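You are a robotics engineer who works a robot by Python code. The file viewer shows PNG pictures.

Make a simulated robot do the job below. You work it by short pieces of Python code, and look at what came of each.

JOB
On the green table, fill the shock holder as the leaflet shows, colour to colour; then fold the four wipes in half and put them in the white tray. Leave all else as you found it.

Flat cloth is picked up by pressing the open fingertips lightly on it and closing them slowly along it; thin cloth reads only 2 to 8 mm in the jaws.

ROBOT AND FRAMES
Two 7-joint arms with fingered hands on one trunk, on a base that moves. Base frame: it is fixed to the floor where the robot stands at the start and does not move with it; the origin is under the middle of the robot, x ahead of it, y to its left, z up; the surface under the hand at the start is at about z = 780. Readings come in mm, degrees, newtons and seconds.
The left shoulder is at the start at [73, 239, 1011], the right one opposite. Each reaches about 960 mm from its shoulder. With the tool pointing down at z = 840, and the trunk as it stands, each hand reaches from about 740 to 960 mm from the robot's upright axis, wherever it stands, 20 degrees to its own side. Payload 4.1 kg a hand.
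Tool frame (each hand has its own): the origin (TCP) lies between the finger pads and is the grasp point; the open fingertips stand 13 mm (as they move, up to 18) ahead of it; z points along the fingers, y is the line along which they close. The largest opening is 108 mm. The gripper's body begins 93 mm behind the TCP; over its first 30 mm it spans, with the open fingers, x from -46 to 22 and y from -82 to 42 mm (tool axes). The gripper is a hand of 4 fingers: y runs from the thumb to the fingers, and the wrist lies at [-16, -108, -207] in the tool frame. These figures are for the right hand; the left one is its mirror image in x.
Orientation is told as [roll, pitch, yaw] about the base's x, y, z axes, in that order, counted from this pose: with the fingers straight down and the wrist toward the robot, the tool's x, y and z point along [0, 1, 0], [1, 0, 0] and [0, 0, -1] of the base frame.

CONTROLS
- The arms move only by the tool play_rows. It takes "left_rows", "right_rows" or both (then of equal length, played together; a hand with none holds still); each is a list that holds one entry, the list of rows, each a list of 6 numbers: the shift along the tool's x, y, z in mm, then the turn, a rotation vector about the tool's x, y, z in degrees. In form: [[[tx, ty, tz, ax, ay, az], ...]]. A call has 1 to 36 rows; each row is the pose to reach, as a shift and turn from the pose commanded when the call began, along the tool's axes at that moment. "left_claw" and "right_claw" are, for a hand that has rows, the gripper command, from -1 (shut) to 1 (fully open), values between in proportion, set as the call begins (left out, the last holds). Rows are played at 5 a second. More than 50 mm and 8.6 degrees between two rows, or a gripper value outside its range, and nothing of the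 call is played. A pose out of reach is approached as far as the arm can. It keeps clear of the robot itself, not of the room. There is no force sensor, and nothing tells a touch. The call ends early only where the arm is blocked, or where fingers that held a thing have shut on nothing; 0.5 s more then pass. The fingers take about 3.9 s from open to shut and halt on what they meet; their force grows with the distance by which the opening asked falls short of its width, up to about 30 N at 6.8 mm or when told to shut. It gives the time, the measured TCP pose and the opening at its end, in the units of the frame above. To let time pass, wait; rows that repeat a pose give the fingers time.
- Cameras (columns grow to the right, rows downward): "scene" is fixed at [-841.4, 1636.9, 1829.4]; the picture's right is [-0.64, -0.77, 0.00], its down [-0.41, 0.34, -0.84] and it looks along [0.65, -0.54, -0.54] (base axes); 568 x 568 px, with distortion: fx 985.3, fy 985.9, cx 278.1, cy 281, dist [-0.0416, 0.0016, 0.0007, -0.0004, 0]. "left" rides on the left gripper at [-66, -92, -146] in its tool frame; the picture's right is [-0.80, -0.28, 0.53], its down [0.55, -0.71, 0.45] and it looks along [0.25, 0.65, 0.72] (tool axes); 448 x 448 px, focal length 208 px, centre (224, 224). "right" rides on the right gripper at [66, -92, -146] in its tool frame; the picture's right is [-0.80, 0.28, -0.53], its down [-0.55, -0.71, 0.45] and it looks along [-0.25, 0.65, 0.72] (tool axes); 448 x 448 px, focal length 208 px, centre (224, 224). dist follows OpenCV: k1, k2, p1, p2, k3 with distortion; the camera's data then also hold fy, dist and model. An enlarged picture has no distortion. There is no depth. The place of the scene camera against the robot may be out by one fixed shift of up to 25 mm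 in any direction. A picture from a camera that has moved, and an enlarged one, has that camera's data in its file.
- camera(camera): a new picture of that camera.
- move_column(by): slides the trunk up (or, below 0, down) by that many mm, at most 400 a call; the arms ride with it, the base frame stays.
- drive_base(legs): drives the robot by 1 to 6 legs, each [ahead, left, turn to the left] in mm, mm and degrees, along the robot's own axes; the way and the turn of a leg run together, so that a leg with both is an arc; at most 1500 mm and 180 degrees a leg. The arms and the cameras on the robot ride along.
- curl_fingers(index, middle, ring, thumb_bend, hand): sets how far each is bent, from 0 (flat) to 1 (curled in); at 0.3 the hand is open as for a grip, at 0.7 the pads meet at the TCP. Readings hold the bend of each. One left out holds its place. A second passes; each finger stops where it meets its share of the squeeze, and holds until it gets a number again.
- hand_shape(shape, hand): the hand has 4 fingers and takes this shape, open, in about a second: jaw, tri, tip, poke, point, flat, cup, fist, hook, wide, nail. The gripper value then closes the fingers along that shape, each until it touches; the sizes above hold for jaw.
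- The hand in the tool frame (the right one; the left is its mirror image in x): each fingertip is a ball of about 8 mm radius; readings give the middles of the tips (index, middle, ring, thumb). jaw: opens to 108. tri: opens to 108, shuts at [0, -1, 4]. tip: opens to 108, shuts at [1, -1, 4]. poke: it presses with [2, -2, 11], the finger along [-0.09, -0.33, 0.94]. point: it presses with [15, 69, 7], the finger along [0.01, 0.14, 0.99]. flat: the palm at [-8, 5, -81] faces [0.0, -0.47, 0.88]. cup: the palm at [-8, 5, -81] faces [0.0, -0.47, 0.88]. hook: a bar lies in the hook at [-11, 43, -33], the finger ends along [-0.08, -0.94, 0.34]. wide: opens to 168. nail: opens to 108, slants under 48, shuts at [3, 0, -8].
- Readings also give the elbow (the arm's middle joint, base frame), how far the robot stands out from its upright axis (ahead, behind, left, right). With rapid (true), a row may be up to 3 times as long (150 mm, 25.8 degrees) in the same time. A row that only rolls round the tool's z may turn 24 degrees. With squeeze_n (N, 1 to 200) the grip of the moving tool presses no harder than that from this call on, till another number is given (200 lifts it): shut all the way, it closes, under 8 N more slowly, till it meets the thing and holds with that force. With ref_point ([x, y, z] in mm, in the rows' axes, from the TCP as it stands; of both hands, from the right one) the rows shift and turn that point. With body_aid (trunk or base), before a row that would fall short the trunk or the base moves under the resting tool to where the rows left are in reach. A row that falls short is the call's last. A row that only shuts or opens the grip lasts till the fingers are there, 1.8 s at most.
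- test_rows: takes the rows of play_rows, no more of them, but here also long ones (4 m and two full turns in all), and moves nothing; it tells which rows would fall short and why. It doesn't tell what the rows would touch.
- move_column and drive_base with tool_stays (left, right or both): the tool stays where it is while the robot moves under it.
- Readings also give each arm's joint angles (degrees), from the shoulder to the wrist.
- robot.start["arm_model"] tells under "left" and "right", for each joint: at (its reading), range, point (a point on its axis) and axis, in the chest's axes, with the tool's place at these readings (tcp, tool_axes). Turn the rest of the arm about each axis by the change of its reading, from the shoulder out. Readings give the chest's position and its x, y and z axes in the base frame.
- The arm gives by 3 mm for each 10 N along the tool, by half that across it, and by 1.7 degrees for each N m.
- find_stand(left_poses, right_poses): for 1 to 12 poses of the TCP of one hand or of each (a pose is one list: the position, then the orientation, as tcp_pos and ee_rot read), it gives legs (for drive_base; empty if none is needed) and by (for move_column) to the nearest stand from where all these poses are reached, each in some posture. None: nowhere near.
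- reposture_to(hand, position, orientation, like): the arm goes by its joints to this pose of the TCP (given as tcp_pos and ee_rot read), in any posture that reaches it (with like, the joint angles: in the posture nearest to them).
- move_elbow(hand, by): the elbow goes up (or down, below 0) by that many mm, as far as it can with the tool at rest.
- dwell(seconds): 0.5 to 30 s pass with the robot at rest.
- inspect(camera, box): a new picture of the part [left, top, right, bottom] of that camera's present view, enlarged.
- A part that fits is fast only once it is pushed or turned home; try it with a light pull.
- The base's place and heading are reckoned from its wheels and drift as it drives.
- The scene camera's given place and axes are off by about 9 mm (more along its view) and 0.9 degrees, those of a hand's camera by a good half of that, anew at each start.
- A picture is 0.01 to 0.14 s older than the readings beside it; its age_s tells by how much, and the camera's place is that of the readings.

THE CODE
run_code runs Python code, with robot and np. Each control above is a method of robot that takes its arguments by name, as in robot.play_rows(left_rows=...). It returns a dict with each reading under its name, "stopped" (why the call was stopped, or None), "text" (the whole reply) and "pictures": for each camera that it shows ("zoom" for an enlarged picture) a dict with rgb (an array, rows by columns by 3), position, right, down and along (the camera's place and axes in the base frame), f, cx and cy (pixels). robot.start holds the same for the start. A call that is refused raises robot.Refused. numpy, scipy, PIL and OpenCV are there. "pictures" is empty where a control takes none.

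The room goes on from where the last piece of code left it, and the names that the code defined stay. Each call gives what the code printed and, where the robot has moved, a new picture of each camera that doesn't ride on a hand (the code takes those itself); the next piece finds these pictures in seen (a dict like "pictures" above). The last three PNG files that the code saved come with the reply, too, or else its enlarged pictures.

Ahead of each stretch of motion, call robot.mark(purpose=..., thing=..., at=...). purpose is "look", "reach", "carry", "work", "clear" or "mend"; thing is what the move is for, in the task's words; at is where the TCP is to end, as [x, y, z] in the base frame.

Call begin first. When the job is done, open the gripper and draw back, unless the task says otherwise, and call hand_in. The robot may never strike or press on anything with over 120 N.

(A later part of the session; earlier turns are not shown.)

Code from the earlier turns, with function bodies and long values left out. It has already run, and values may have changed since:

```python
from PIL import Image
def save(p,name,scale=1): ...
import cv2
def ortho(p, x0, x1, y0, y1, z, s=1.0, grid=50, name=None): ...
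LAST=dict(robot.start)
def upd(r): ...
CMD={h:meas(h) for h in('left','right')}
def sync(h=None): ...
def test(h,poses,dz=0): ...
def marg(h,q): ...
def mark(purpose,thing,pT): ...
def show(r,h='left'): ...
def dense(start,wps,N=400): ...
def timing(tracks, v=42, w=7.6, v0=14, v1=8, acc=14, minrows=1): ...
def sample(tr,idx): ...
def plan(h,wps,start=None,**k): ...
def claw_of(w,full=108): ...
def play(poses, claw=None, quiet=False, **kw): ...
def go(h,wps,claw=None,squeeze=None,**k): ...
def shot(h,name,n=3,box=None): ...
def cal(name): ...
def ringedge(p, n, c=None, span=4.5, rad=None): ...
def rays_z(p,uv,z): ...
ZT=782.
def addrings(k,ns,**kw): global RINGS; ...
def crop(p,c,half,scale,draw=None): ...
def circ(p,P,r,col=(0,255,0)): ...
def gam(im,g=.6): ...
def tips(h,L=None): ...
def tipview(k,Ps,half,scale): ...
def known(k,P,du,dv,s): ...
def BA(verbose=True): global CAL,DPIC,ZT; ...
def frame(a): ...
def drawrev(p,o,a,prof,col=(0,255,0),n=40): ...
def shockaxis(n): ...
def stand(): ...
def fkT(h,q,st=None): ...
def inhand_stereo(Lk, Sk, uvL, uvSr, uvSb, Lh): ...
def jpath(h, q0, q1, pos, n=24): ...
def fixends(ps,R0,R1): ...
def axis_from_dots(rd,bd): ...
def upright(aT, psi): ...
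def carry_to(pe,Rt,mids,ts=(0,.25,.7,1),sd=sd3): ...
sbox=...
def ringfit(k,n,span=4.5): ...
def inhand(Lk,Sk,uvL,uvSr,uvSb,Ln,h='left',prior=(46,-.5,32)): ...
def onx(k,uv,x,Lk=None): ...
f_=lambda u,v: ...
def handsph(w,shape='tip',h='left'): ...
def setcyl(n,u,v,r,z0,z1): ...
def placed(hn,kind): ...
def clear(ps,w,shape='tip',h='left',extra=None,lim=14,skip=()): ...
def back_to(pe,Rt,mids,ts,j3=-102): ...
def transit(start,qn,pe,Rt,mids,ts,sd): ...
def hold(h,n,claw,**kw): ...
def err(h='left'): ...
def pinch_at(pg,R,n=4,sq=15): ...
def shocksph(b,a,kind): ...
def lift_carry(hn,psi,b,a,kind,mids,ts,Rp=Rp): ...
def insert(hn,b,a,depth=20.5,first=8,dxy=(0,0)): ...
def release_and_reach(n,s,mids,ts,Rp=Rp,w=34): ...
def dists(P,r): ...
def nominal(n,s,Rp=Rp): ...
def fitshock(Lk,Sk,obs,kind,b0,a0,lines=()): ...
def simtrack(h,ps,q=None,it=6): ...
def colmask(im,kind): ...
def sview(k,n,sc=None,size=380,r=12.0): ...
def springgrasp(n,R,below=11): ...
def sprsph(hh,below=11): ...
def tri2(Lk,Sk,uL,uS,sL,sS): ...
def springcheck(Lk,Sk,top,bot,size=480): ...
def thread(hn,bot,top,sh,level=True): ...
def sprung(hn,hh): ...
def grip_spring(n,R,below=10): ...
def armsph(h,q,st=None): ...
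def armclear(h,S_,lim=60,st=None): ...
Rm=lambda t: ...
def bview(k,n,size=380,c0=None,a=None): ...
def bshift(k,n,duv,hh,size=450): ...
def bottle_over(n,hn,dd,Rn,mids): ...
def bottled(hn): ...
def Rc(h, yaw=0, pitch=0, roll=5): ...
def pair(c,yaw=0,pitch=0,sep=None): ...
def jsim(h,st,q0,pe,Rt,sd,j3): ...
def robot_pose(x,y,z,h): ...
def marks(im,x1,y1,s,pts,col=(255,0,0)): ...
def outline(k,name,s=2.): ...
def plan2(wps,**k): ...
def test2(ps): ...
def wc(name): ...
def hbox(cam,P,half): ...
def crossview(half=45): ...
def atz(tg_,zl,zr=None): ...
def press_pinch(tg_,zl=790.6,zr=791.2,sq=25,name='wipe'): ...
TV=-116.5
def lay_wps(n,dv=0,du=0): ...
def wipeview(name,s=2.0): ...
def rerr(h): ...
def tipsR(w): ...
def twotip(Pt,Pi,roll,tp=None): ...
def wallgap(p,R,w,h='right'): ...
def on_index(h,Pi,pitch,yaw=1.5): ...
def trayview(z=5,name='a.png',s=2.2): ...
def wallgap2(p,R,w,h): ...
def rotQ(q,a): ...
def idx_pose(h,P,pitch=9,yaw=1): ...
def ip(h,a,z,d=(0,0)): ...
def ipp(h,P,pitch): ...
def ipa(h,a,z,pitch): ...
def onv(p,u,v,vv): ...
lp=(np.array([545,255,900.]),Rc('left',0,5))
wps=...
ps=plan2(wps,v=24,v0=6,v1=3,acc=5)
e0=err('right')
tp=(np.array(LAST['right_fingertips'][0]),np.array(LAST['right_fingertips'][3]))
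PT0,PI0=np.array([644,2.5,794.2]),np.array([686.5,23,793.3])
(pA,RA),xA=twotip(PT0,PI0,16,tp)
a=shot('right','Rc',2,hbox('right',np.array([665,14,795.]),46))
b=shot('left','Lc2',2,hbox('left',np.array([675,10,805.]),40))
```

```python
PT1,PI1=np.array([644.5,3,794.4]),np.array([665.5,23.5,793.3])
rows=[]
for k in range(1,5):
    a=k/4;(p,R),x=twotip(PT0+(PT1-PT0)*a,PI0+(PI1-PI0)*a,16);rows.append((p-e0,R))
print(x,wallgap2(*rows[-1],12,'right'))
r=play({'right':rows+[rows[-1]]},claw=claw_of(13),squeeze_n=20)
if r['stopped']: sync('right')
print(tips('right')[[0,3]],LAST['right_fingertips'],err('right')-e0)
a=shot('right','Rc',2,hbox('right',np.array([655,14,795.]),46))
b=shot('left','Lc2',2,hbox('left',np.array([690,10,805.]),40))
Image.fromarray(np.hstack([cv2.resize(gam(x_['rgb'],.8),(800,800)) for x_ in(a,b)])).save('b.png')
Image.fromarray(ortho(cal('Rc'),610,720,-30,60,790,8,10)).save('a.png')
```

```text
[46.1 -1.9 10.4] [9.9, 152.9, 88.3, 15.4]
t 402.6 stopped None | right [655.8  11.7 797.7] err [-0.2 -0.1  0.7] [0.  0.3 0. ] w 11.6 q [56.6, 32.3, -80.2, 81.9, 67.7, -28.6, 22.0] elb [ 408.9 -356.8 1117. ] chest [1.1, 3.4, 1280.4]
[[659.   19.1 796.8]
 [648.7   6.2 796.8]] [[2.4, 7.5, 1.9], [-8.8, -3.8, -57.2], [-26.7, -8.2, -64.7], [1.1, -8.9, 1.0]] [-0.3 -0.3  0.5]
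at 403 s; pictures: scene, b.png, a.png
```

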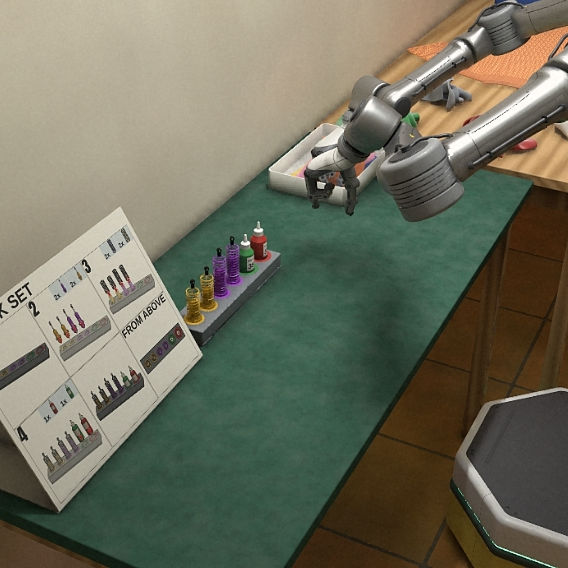

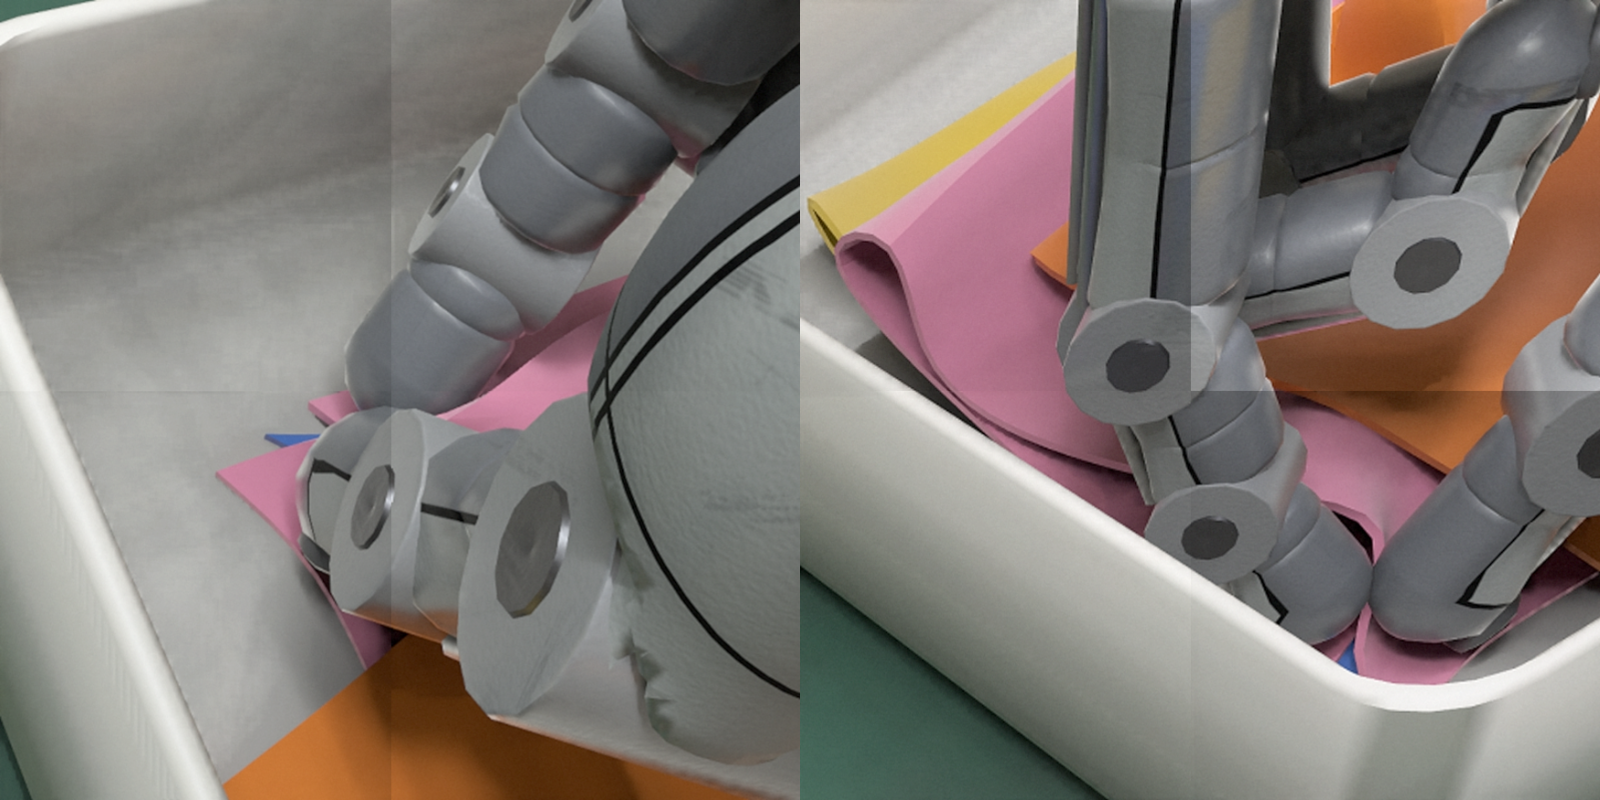

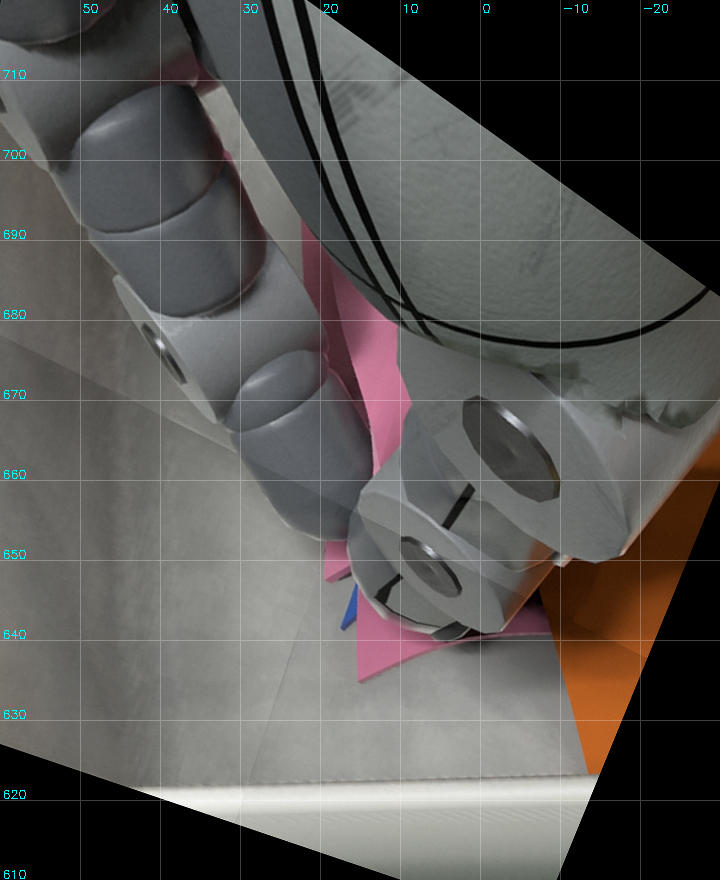

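```python
p,R=CMD['right']
mark('clear','pink wipe',np.array([650,5,850.]))
r=play({'right':[(p+[0,0,5.5],R)]},quiet=True)
if r['stopped']: sync('right')
r=play({'right':[(p+[0,0,6.5],R),(p+[0,0,8],R),(p+[1,-1,16],R),(p+[2,-2,32],R),(p+[3,-5,48],R),(p+[3,-7,56],R)]},claw=claw_of(22))
if r['stopped']: sync('right')
print(tips('right')[[0,3]],LAST['right_fingertips'])
a=shot('right','Rc',2,hbox('right',np.array([665,0,795.]),60))
b=shot('left','Lc2',2,hbox('left',np.array([700,-30,800.]),60))
Image.fromarray(np.hstack([cv2.resize(gam(x_['rgb'],.8),(800,800)) for x_ in(a,b)])).save('b.png')
Image.fromarray(ortho(cal('Rc'),610,720,-50,60,790,7,10)).save('a.png')
```

```text
t 405.1 stopped None | right [659.4   5.  853.8] err [0.4 0.2 0.8] [0.1 0.2 0. ] w 21.8 q [59.9, 36.9, -78.7, 88.9, 68.1, -32.2, 25.6] elb [ 415.  -377.9 1149. ] chest [1.5, 3.6, 1281.2]
[[670.2  19.4 849.5]
 [646.   -8.6 850.6]] [[0.8, 17.7, 5.3], [-9.4, -3.9, -51.0], [-26.9, -7.8, -59.6], [-0.5, -19.2, 2.6]]
at 405 s; pictures: scene, b.png, a.png
```

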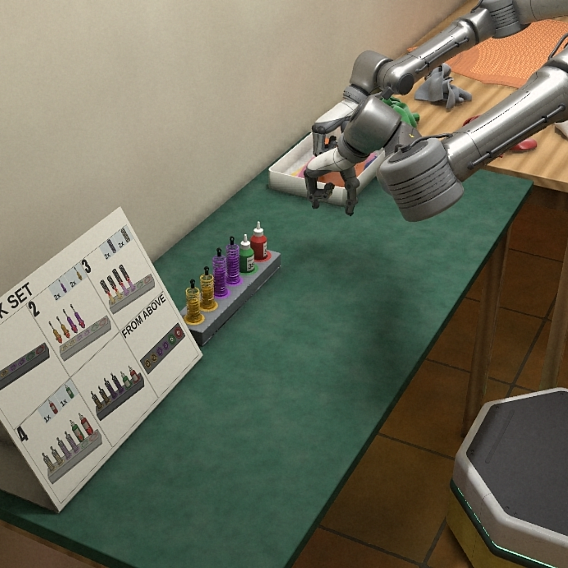

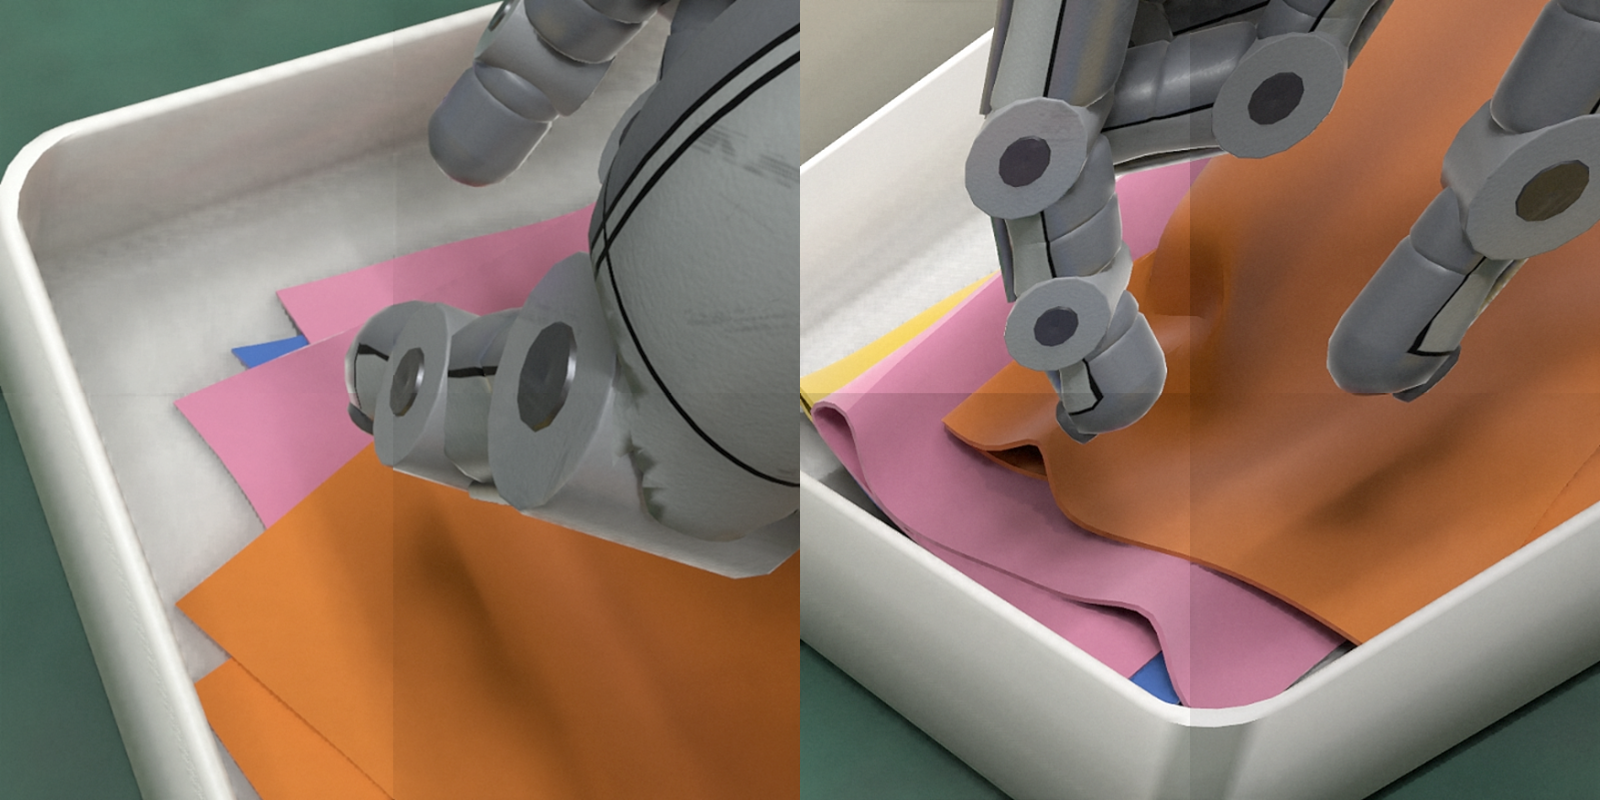

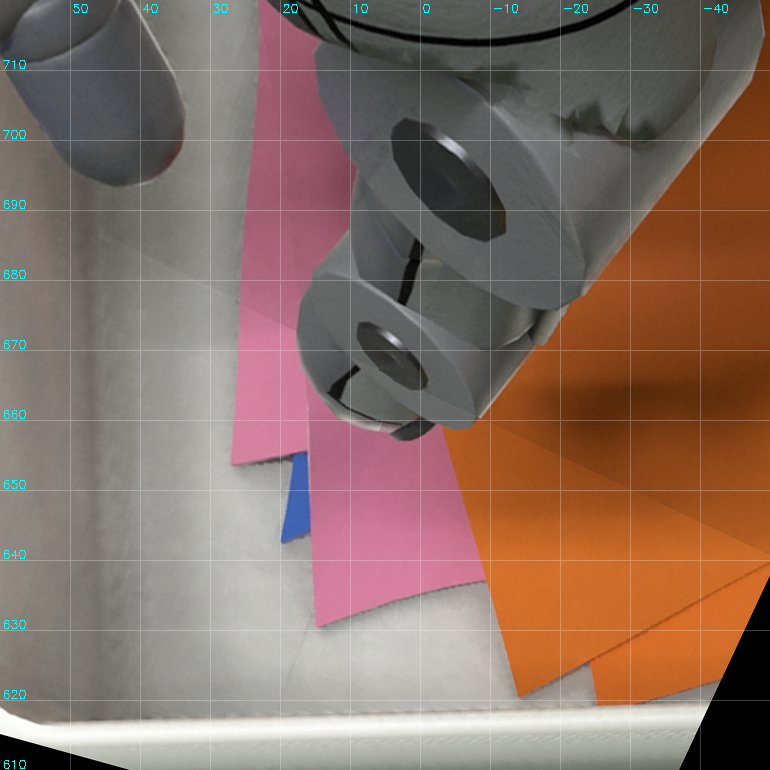

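```python
PT0,PI0=np.array([668,22.5,794.6]),np.array([727,16.5,798.3])
(pA,RA),xA=twotip(PT0,PI0,15);print(xA,wallgap2(pA,RA,xA[2],'right'),wallgap2(*twotip(PT0,PI0+[20,0,1],15)[0],62,'right'))
wps=[(np.array([680,10,852.]),Rc('right',18,-2,15)),(pA+[-3,-5,36],RA),(pA+[0,-1.5,12],RA)]
ps=plan('right',wps,v=12,w=7,v0=5,v1=3,acc=4);print(len(ps),[min(wallgap2(*q,42,'right')) for q in ps]);print(test('right',ps))
mark('mend','pink wipe',pA)
r=play({'right':ps},claw=claw_of(xA[2]+2))
print(tips('right')[[0,3]],LAST['right_fingertips'],LAST['right_bend'])
a=shot('right','Rc',2,hbox('right',np.array([705,14,795.]),56))
b=shot('left','Lc2',2,hbox('left',np.array([710,10,805.]),40))
Image.fromarray(np.hstack([cv2.resize(gam(x_['rgb'],.8),(800,800)) for x_ in(a,b)])).save('b.png')
Image.fromarray(ortho(cal('Rc'),630,790,-30,60,793,6,10)).save('a.png');print(cal('Rc')['position'])
```

```text
[-8.2 -5.5 40.4] [12.6, 207.6, 67.8, 27.4] [10.3, 208.6, 48.2, 36.5]
12 [18.6, 19.4, 20.4, 21.7, 23.1, 24.9, 26.5, 22.8, 17.4, 15.8, 14.6, 14.0]
every row is in reach
right fingertips at the last pose, as now bent (base frame): [[650.0, 300.0, 810.0], [630.0, 269.0, 859.0], [631.0, 250.0, 862.0], [615.0, 289.0, 808.0]]
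t 407.8 stopped None | right [697.1  18.3 812.2] err [-0.1  0.1 -0.4] [-0.1 -0.1  0.2] w 41.0 q [41.5, 19.2, -64.2, 81.4, 4.0, -61.1, 90.1] elb [ 350.7 -300.  1017. ] chest [1.0, 4.0, 1281.5]
[[726.7  16.5 810.5]
 [667.6  20.7 806.6]] [[1.1, 29.3, 5.0], [-9.4, -3.9, -51.0], [-26.9, -7.8, -59.6], [-2.3, -29.9, 2.2]] [0.54, 0.93, 0.95, 0.55]
[592.7  58.5 963.6]
at 408 s; pictures: scene, b.png, a.png
```

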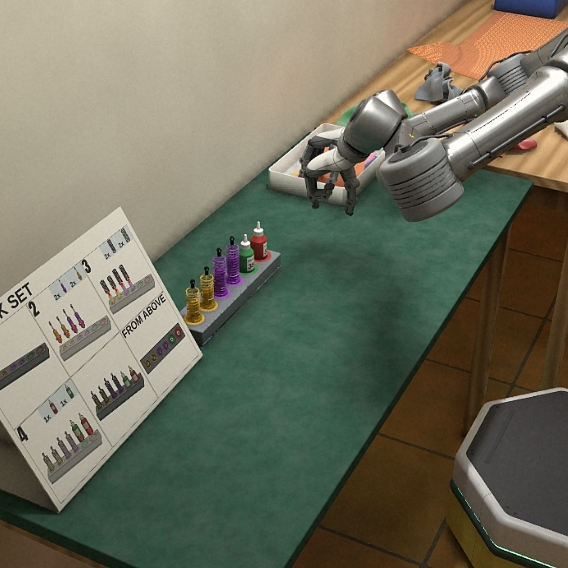

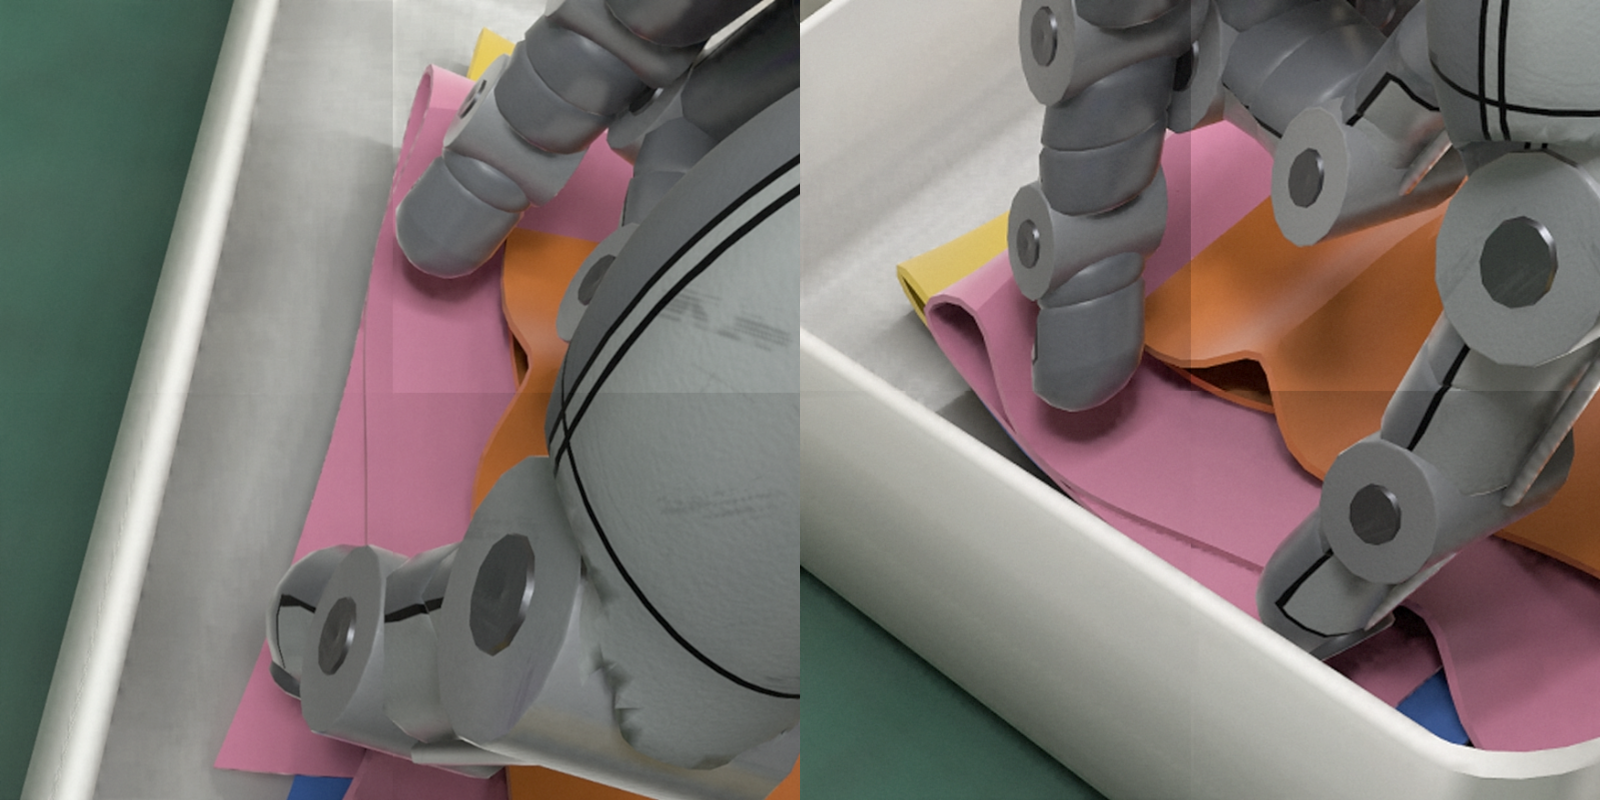

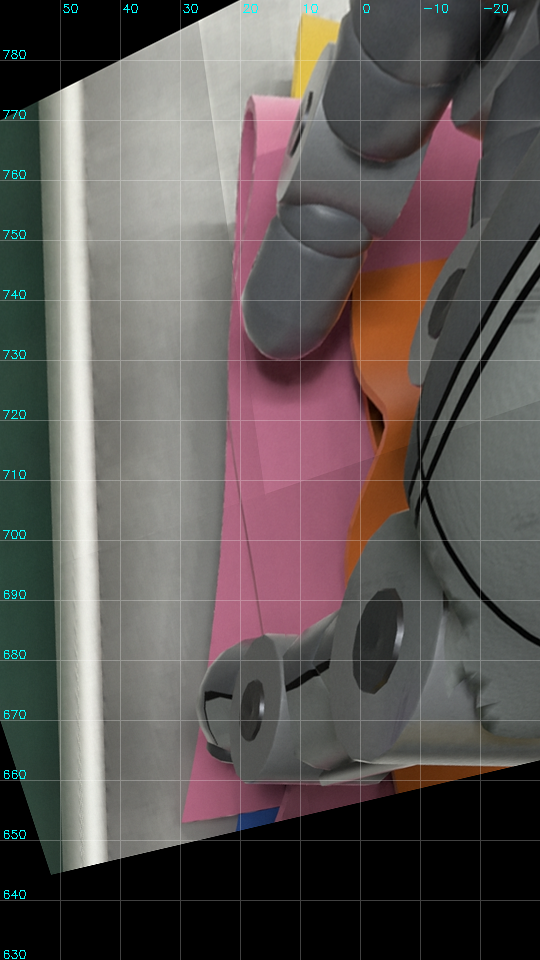

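```python
e0=err('right')
tp=(np.array(LAST['right_fingertips'][0]),np.array(LAST['right_fingertips'][3]))
(pA,RA),xA=twotip(np.array([667,22.7,794.4]),np.array([725.5,14,797.6]),15,tp)
r=go('right',[(pA-e0,RA)],v=4,v0=3,v1=2,acc=3)
print(tips('right')[[0,3]],LAST['right_fingertips'],err('right')-e0)
b=shot('left','Lc2',2,hbox('left',np.array([710,10,805.]),40));b0=cv2.resize(gam(b['rgb'],.8),(800,800))
a=shot('right','Rc',2,hbox('right',np.array([705,14,795.]),56));a0=cv2.resize(gam(a['rgb'],.8),(800,800))
Image.fromarray(np.hstack([a0,b0])).save('b.png')
```

```text
t 408.9 stopped None | right [695.6  17.6 802.6] err [-0.8 -0.3  2.5] [ 0.  -0.2  0.1] w 41.4 q [41.2, 17.8, -64.5, 79.6, 2.4, -63.0, 94.0] elb [ 348.  -291.1 1012. ] chest [0.1, 3.5, 1280.9]
[[725.   13.7 800.7]
 [668.1  22.8 796.7]] [[1.1, 29.3, 5.0], [-9.4, -3.9, -51.0], [-26.9, -7.8, -59.6], [-1.6, -28.4, 3.1]] [-0.6 -0.4  3. ]
at 409 s; pictures: scene, b.png
```

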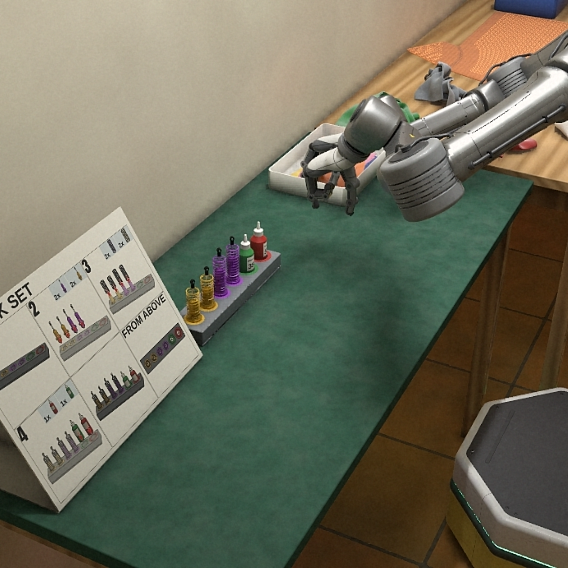

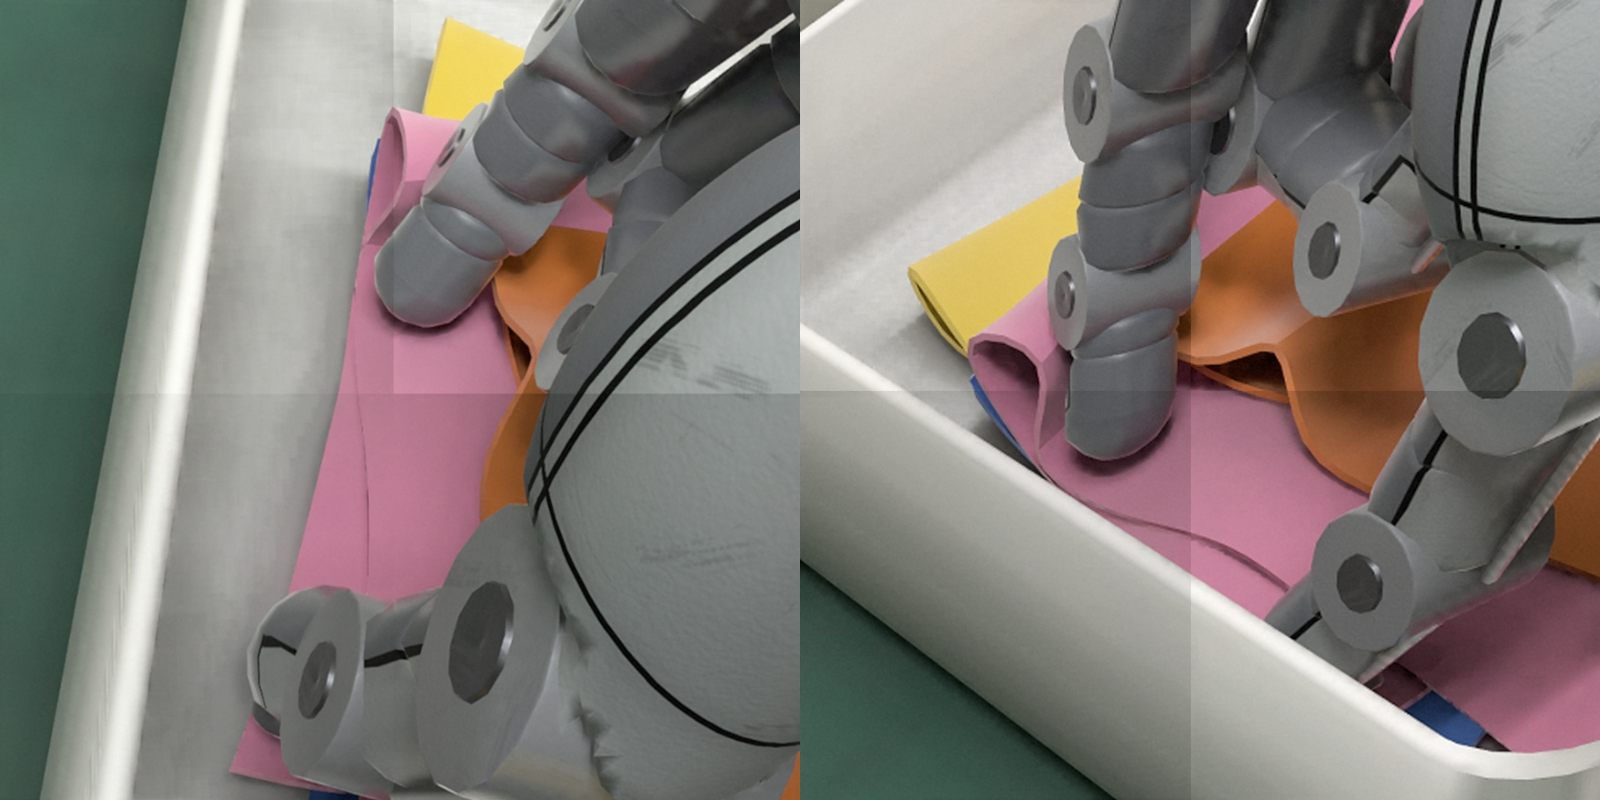

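```python
r=upd(robot.curl_fingers(index=0.40,hand='right'));print(r['stopped'],LAST['time'])
print(tips('right')[[0,3]],LAST['right_fingertips'],LAST['right_bend'],err('right')-e0)
b=shot('left','Lc2',2,hbox('left',np.array([710,10,805.]),40));b0=cv2.resize(gam(b['rgb'],.8),(800,800))
a=shot('right','Rc',2,hbox('right',np.array([690,14,795.]),72));a0=cv2.resize(gam(a['rgb'],.8),(800,800))
Image.fromarray(np.hstack([a0,b0])).save('b.png')
Image.fromarray(ortho(cal('Rc'),620,790,-30,60,791,6,10)).save('a.png')
```

```text
None 409.8
[[743.7  17.5 804.2]
 [668.1  22.7 796.6]] [[9.2, 46.9, 4.7], [-9.4, -3.9, -51.0], [-26.9, -7.8, -59.6], [-1.6, -28.4, 3.1]] [0.4, 0.93, 0.95, 0.54] [-0.5 -0.4  2.8]
at 410 s; pictures: scene, b.png, a.png
```

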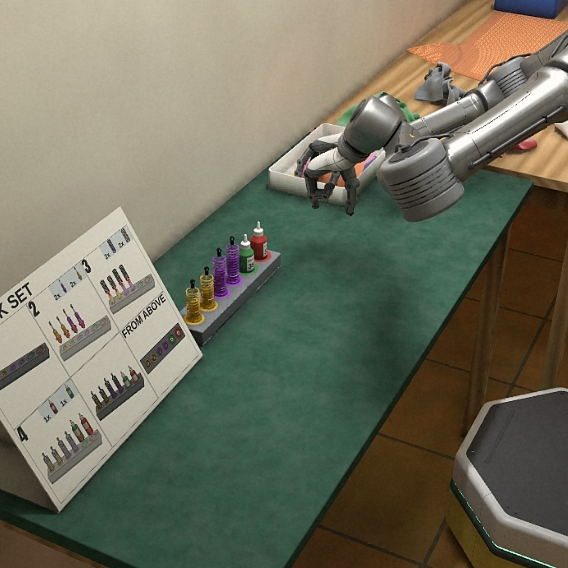

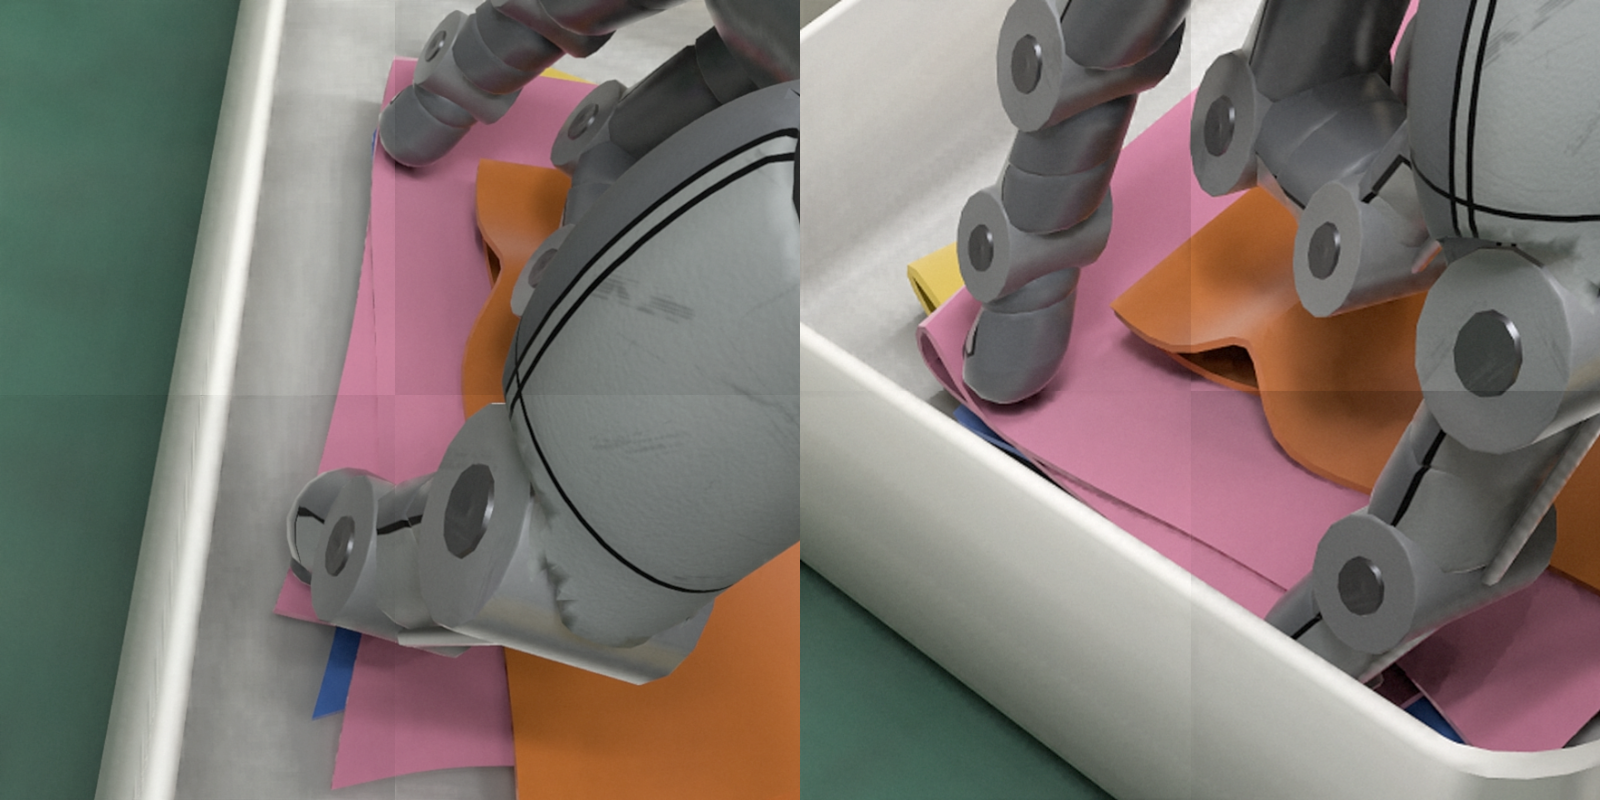

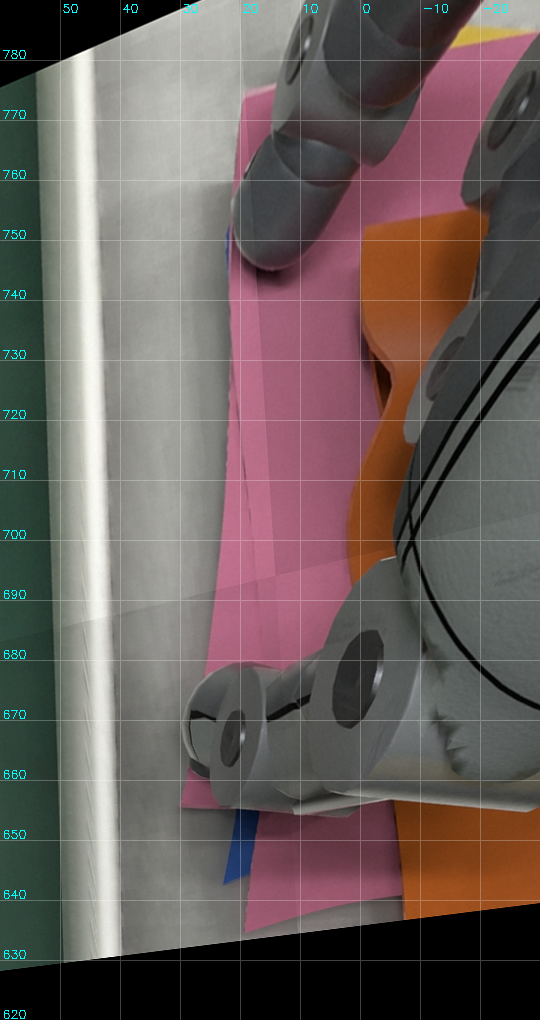

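```python
tp=(np.array(LAST['right_fingertips'][0]),np.array(LAST['right_fingertips'][3]))
(pA,RA),xA=twotip(np.array([668.4,22.9,794.8]),np.array([744,16.5,798.6]),15,tp)
r=play({'right':[(pA-e0,RA)]});print(tips('right')[[0,3]],err('right')-e0)
r=upd(robot.curl_fingers(index=0.29,hand='right'));print(r['stopped'],LAST['time'])
print(tips('right')[[0,3]],LAST['right_fingertips'],LAST['right_bend'],err('right')-e0)
b=shot('left','Lc2',2,hbox('left',np.array([710,10,805.]),40));b0=cv2.resize(gam(b['rgb'],.8),(800,800))
a=shot('right','Rc',2,hbox('right',np.array([690,14,795.]),72));a0=cv2.resize(gam(a['rgb'],.8),(800,800))
Image.fromarray(np.hstack([a0,b0])).save('b.png')
Image.fromarray(ortho(cal('Rc'),620,790,-30,60,791,6,10)).save('a.png')
```

```text
t 410.7 stopped None | right [696.1  17.5 801.2] err [-0.2  0.4  1.6] [0. 0. 0.] w 61.8 q [41.9, 17.4, -63.4, 79.1, 6.5, -64.3, 92.6] elb [ 351.8 -287.4 1015. ] chest [0.7, 3.7, 1280.7]
[[746.   16.8 800.1]
 [668.4  23.1 796.9]] [-0.   0.2  2. ]
None 411.9
[[749.5  13.9 799.8]
 [668.3  23.2 796.9]] [[7.4, 52.9, 5.2], [-9.4, -3.9, -51.0], [-26.9, -7.8, -59.6], [-1.6, -28.4, 3.1]] [0.37, 0.93, 0.95, 0.48] [-0.1  0.3  2. ]
at 412 s; pictures: scene, b.png, a.png
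```

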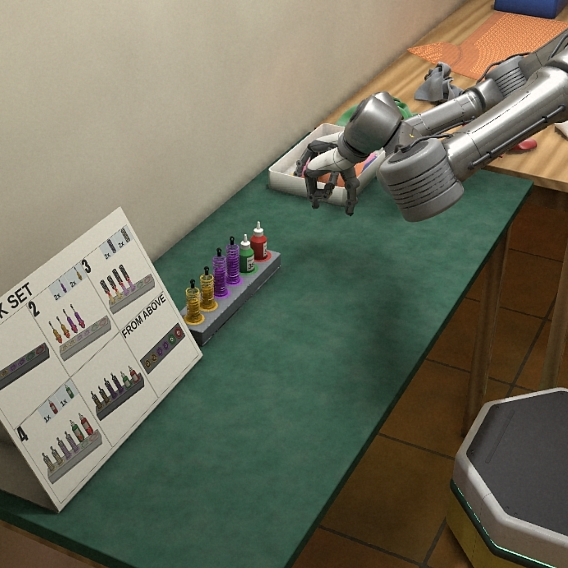

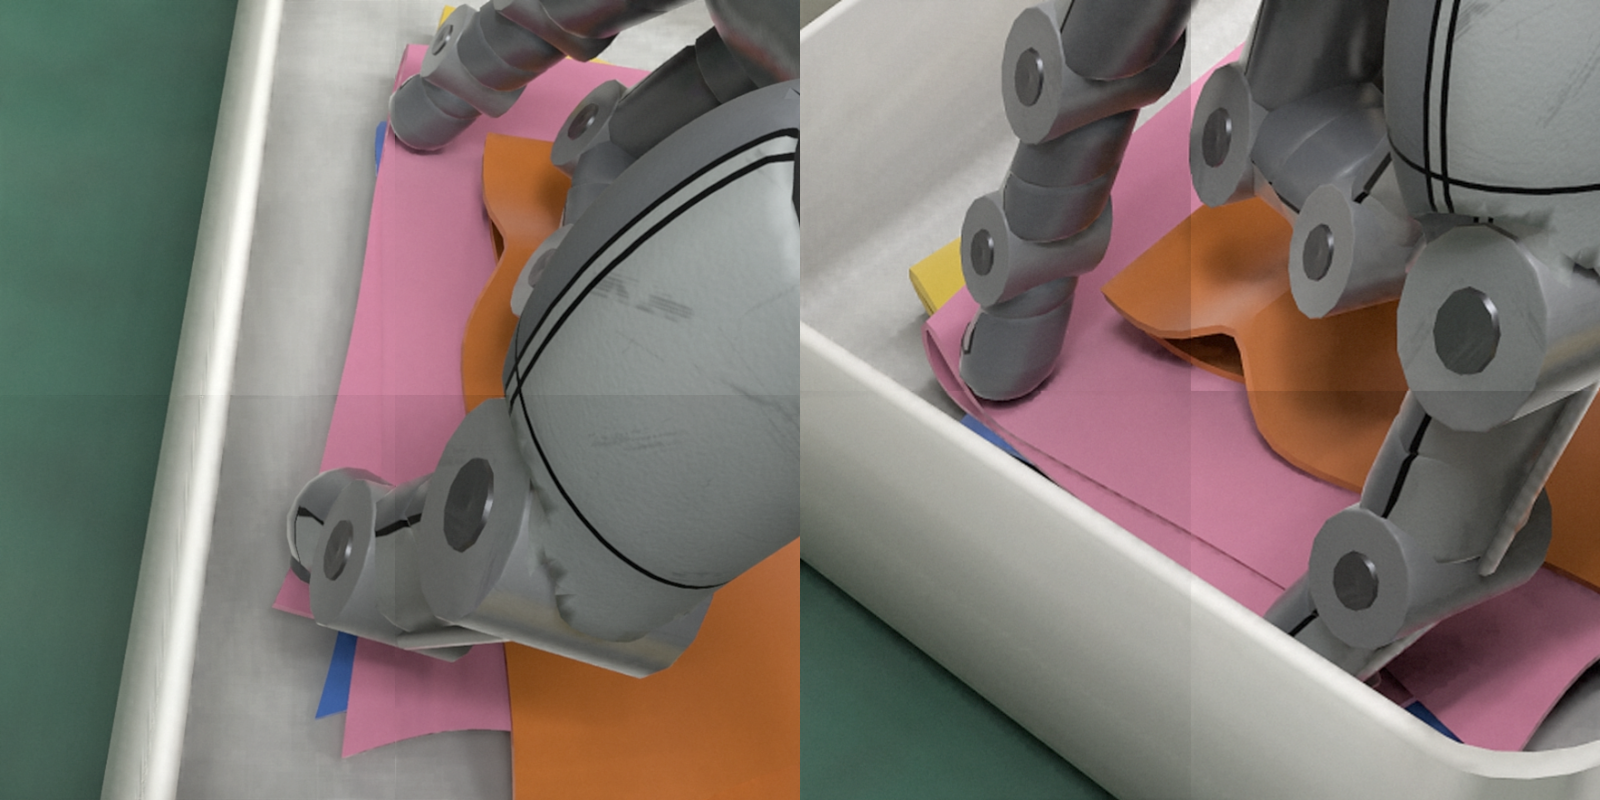

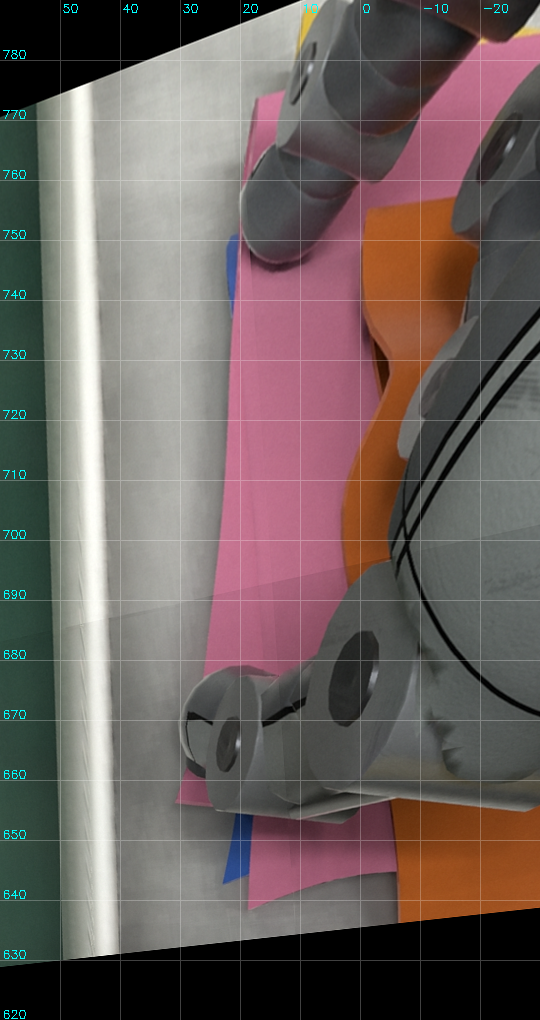

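```python
p,R=CMD['right']
mark('clear','pink wipe',np.array([640,-70,900.]))
wps=[(p+[0,0,8],R),(p+[0,-3,45],R),(np.array([675,-25,885.]),Rc('right',-8,-2,10)),(np.array([640,-75,905.]),Rc('right',-15,0,5))]
ps=plan('right',wps,v=16,v0=3,v1=6,acc=4);print(len(ps),[min(wallgap2(*q,70,'right')) for q in ps])
r=play({'right':ps})
if r['stopped']: sync('right')
shot('right','Rt',3);shot('left','Lt',3,hbox('left',np.array([705,-100,800.]),90))
Image.fromarray(np.hstack([ortho(cal(k),600,820,-270,60,ZT+12,2.6,25) for k in('Lt','Rt')])).save('a.png')
save(shot('scene','S',2,sbox([700,TV,800],60)),'b.png',1)
```

```text
13 [9.2, 9.3, 10.0, 12.5, 24.2, 36.9, 39.2, 42.6, 46.9, 51.8, 56.5, 59.6, 61.5]
t 415.1 stopped None | right [640.  -74.9 904.7] err [-0.   0.1 -0.3] [0.  0.1 0.1] w 79.9 q [42.7, 30.7, -59.2, 107.0, 15.6, -90.7, 87.3] elb [ 355.9 -370.8 1050. ] chest [1.0, 3.4, 1281.1]
at 415 s; pictures: scene, a.png, b.png
```

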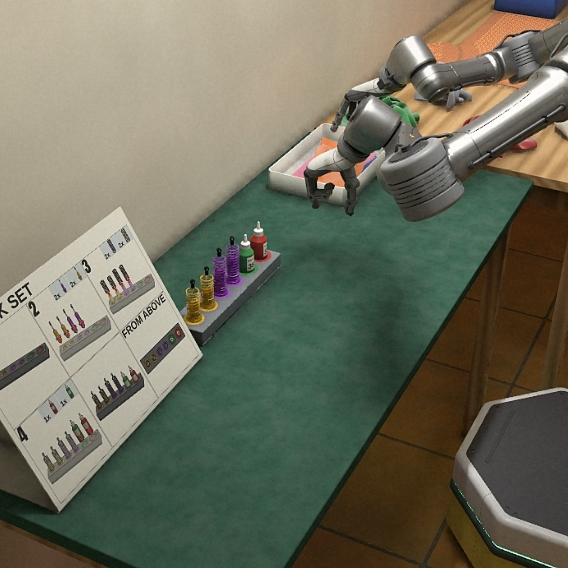

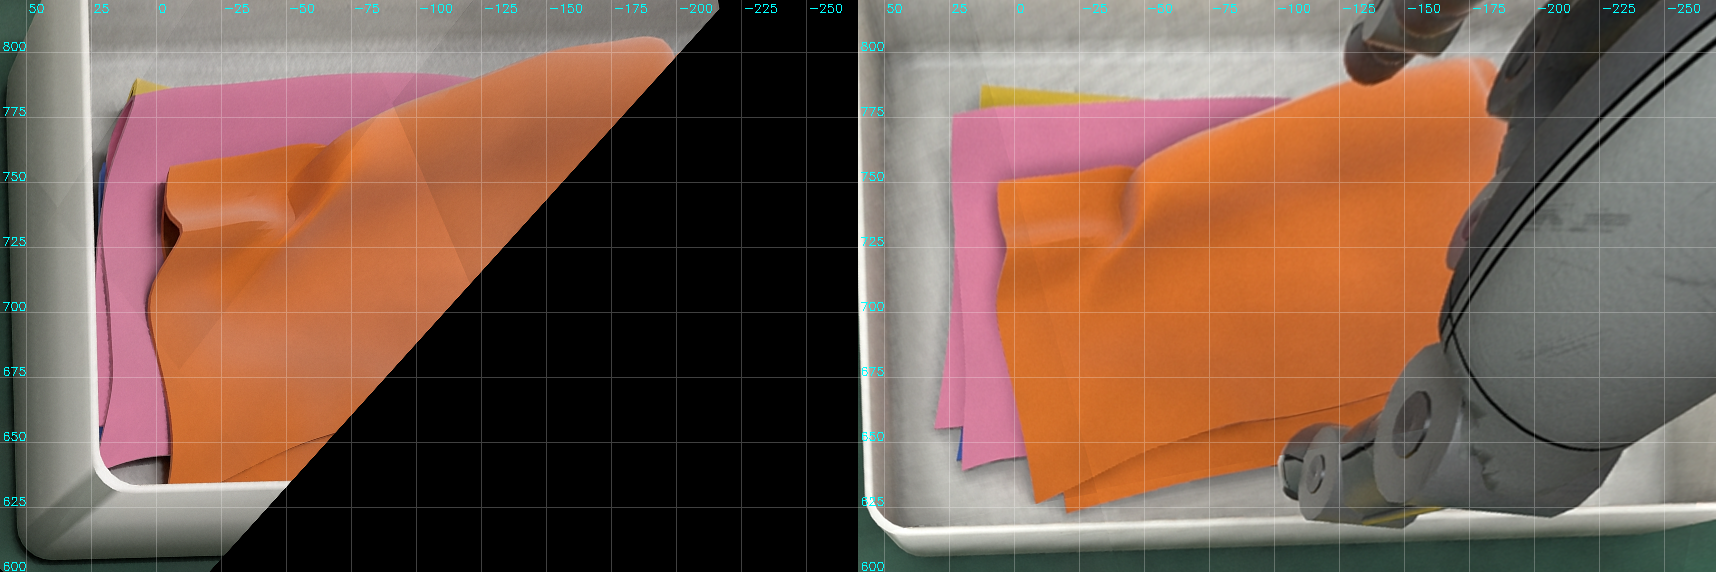

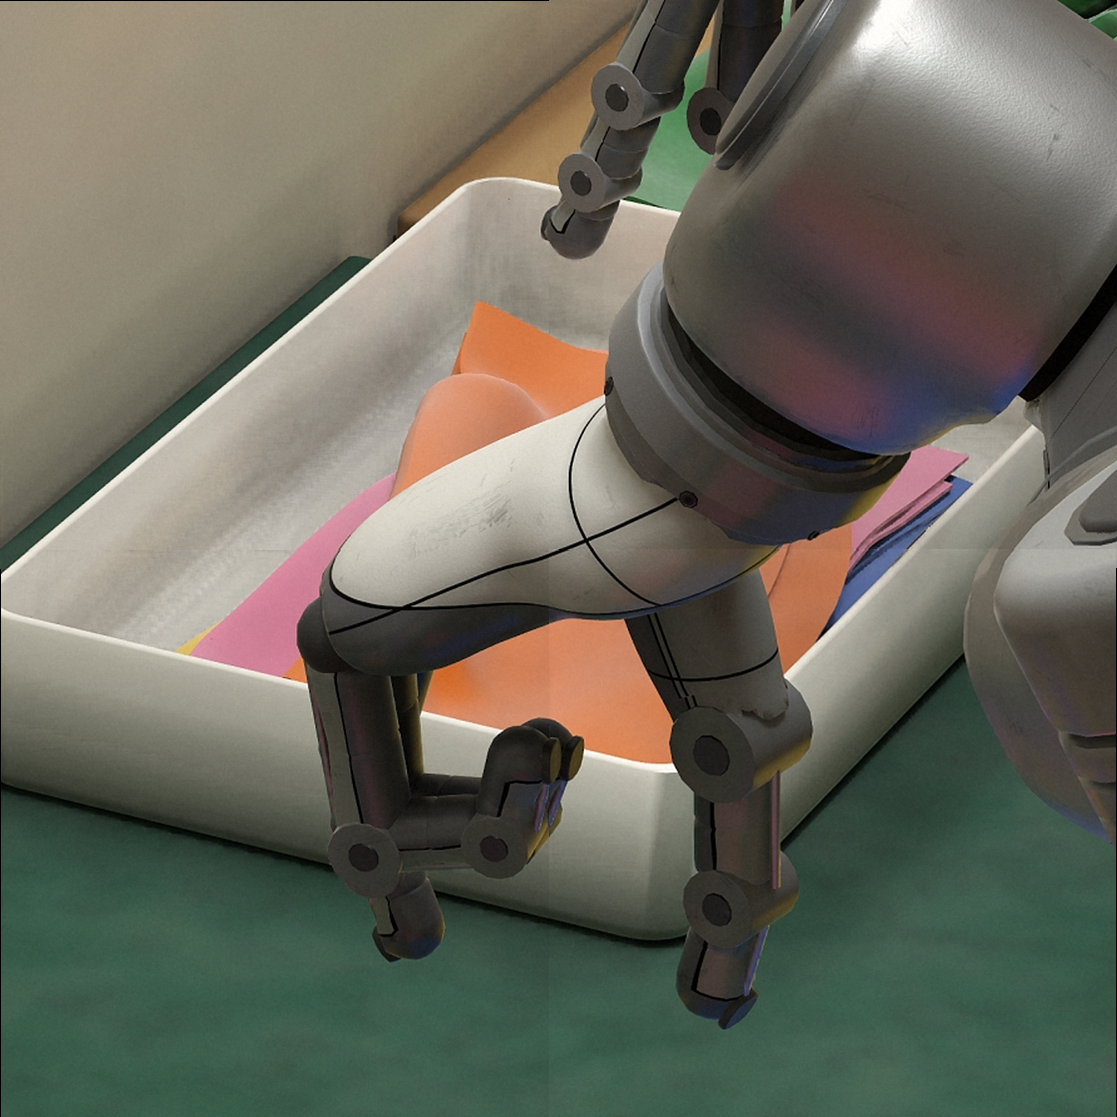

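```python
fin={'left':(np.array([470,330,935.]),Rc('left',0,9)),'right':(np.array([480,-150,935.]),Rc('right',-5,7))}
ps=plan2([fin],v=20,v0=6,v1=5,acc=4);print(len(ps['left']),test2(ps)[:120])
mark('clear','wipes and white tray',fin['right'][0])
r=play(ps,claw=1)
save(shot('scene','S',2,sbox([700,TV,800],60)),'a.png',1)
save(shot('scene','S2',2,sbox([650,490,840],70)),'b.png',1)
shot('right','Rt',3,hbox('right',np.array([705,-100,800.]),110));shot('left','Lt',3,hbox('left',np.array([705,-100,800.]),70))
Image.fromarray(np.hstack([ortho(cal(k),590,830,-280,70,ZT+12,2.4,25) for k in('Lt','Rt')])).save('c.png')
```

```text
12 every row is in reach
left fingertips at the last pose, as now bent (base frame): [[334.0, 504.0, 925.0], [298.0, 503.0,
t 417.9 stopped None | left [469.9 329.6 935.3] err [-0.1 -0.4  0.3] [ 0.2 -0.2  0.2] w 104.8 q [31.5, 84.1, -62.9, 137.5, 34.4, -57.3, 79.1] elb [ 175.9  610.4 1249. ] chest [0.1, 2.7, 1281.5]
t 417.9 stopped None | right [ 479.3 -150.1  934.4] err [-0.7 -0.1 -0.6] [ 0.1 -0.1 -0.3] w 104.3 q [29.9, 47.6, -55.6, 139.2, 22.4, -97.0, 84.6] elb [ 270.8 -482.2 1059. ] chest [0.1, 2.7, 1281.5]
at 418 s; pictures: scene, a.png, b.png, c.png
```

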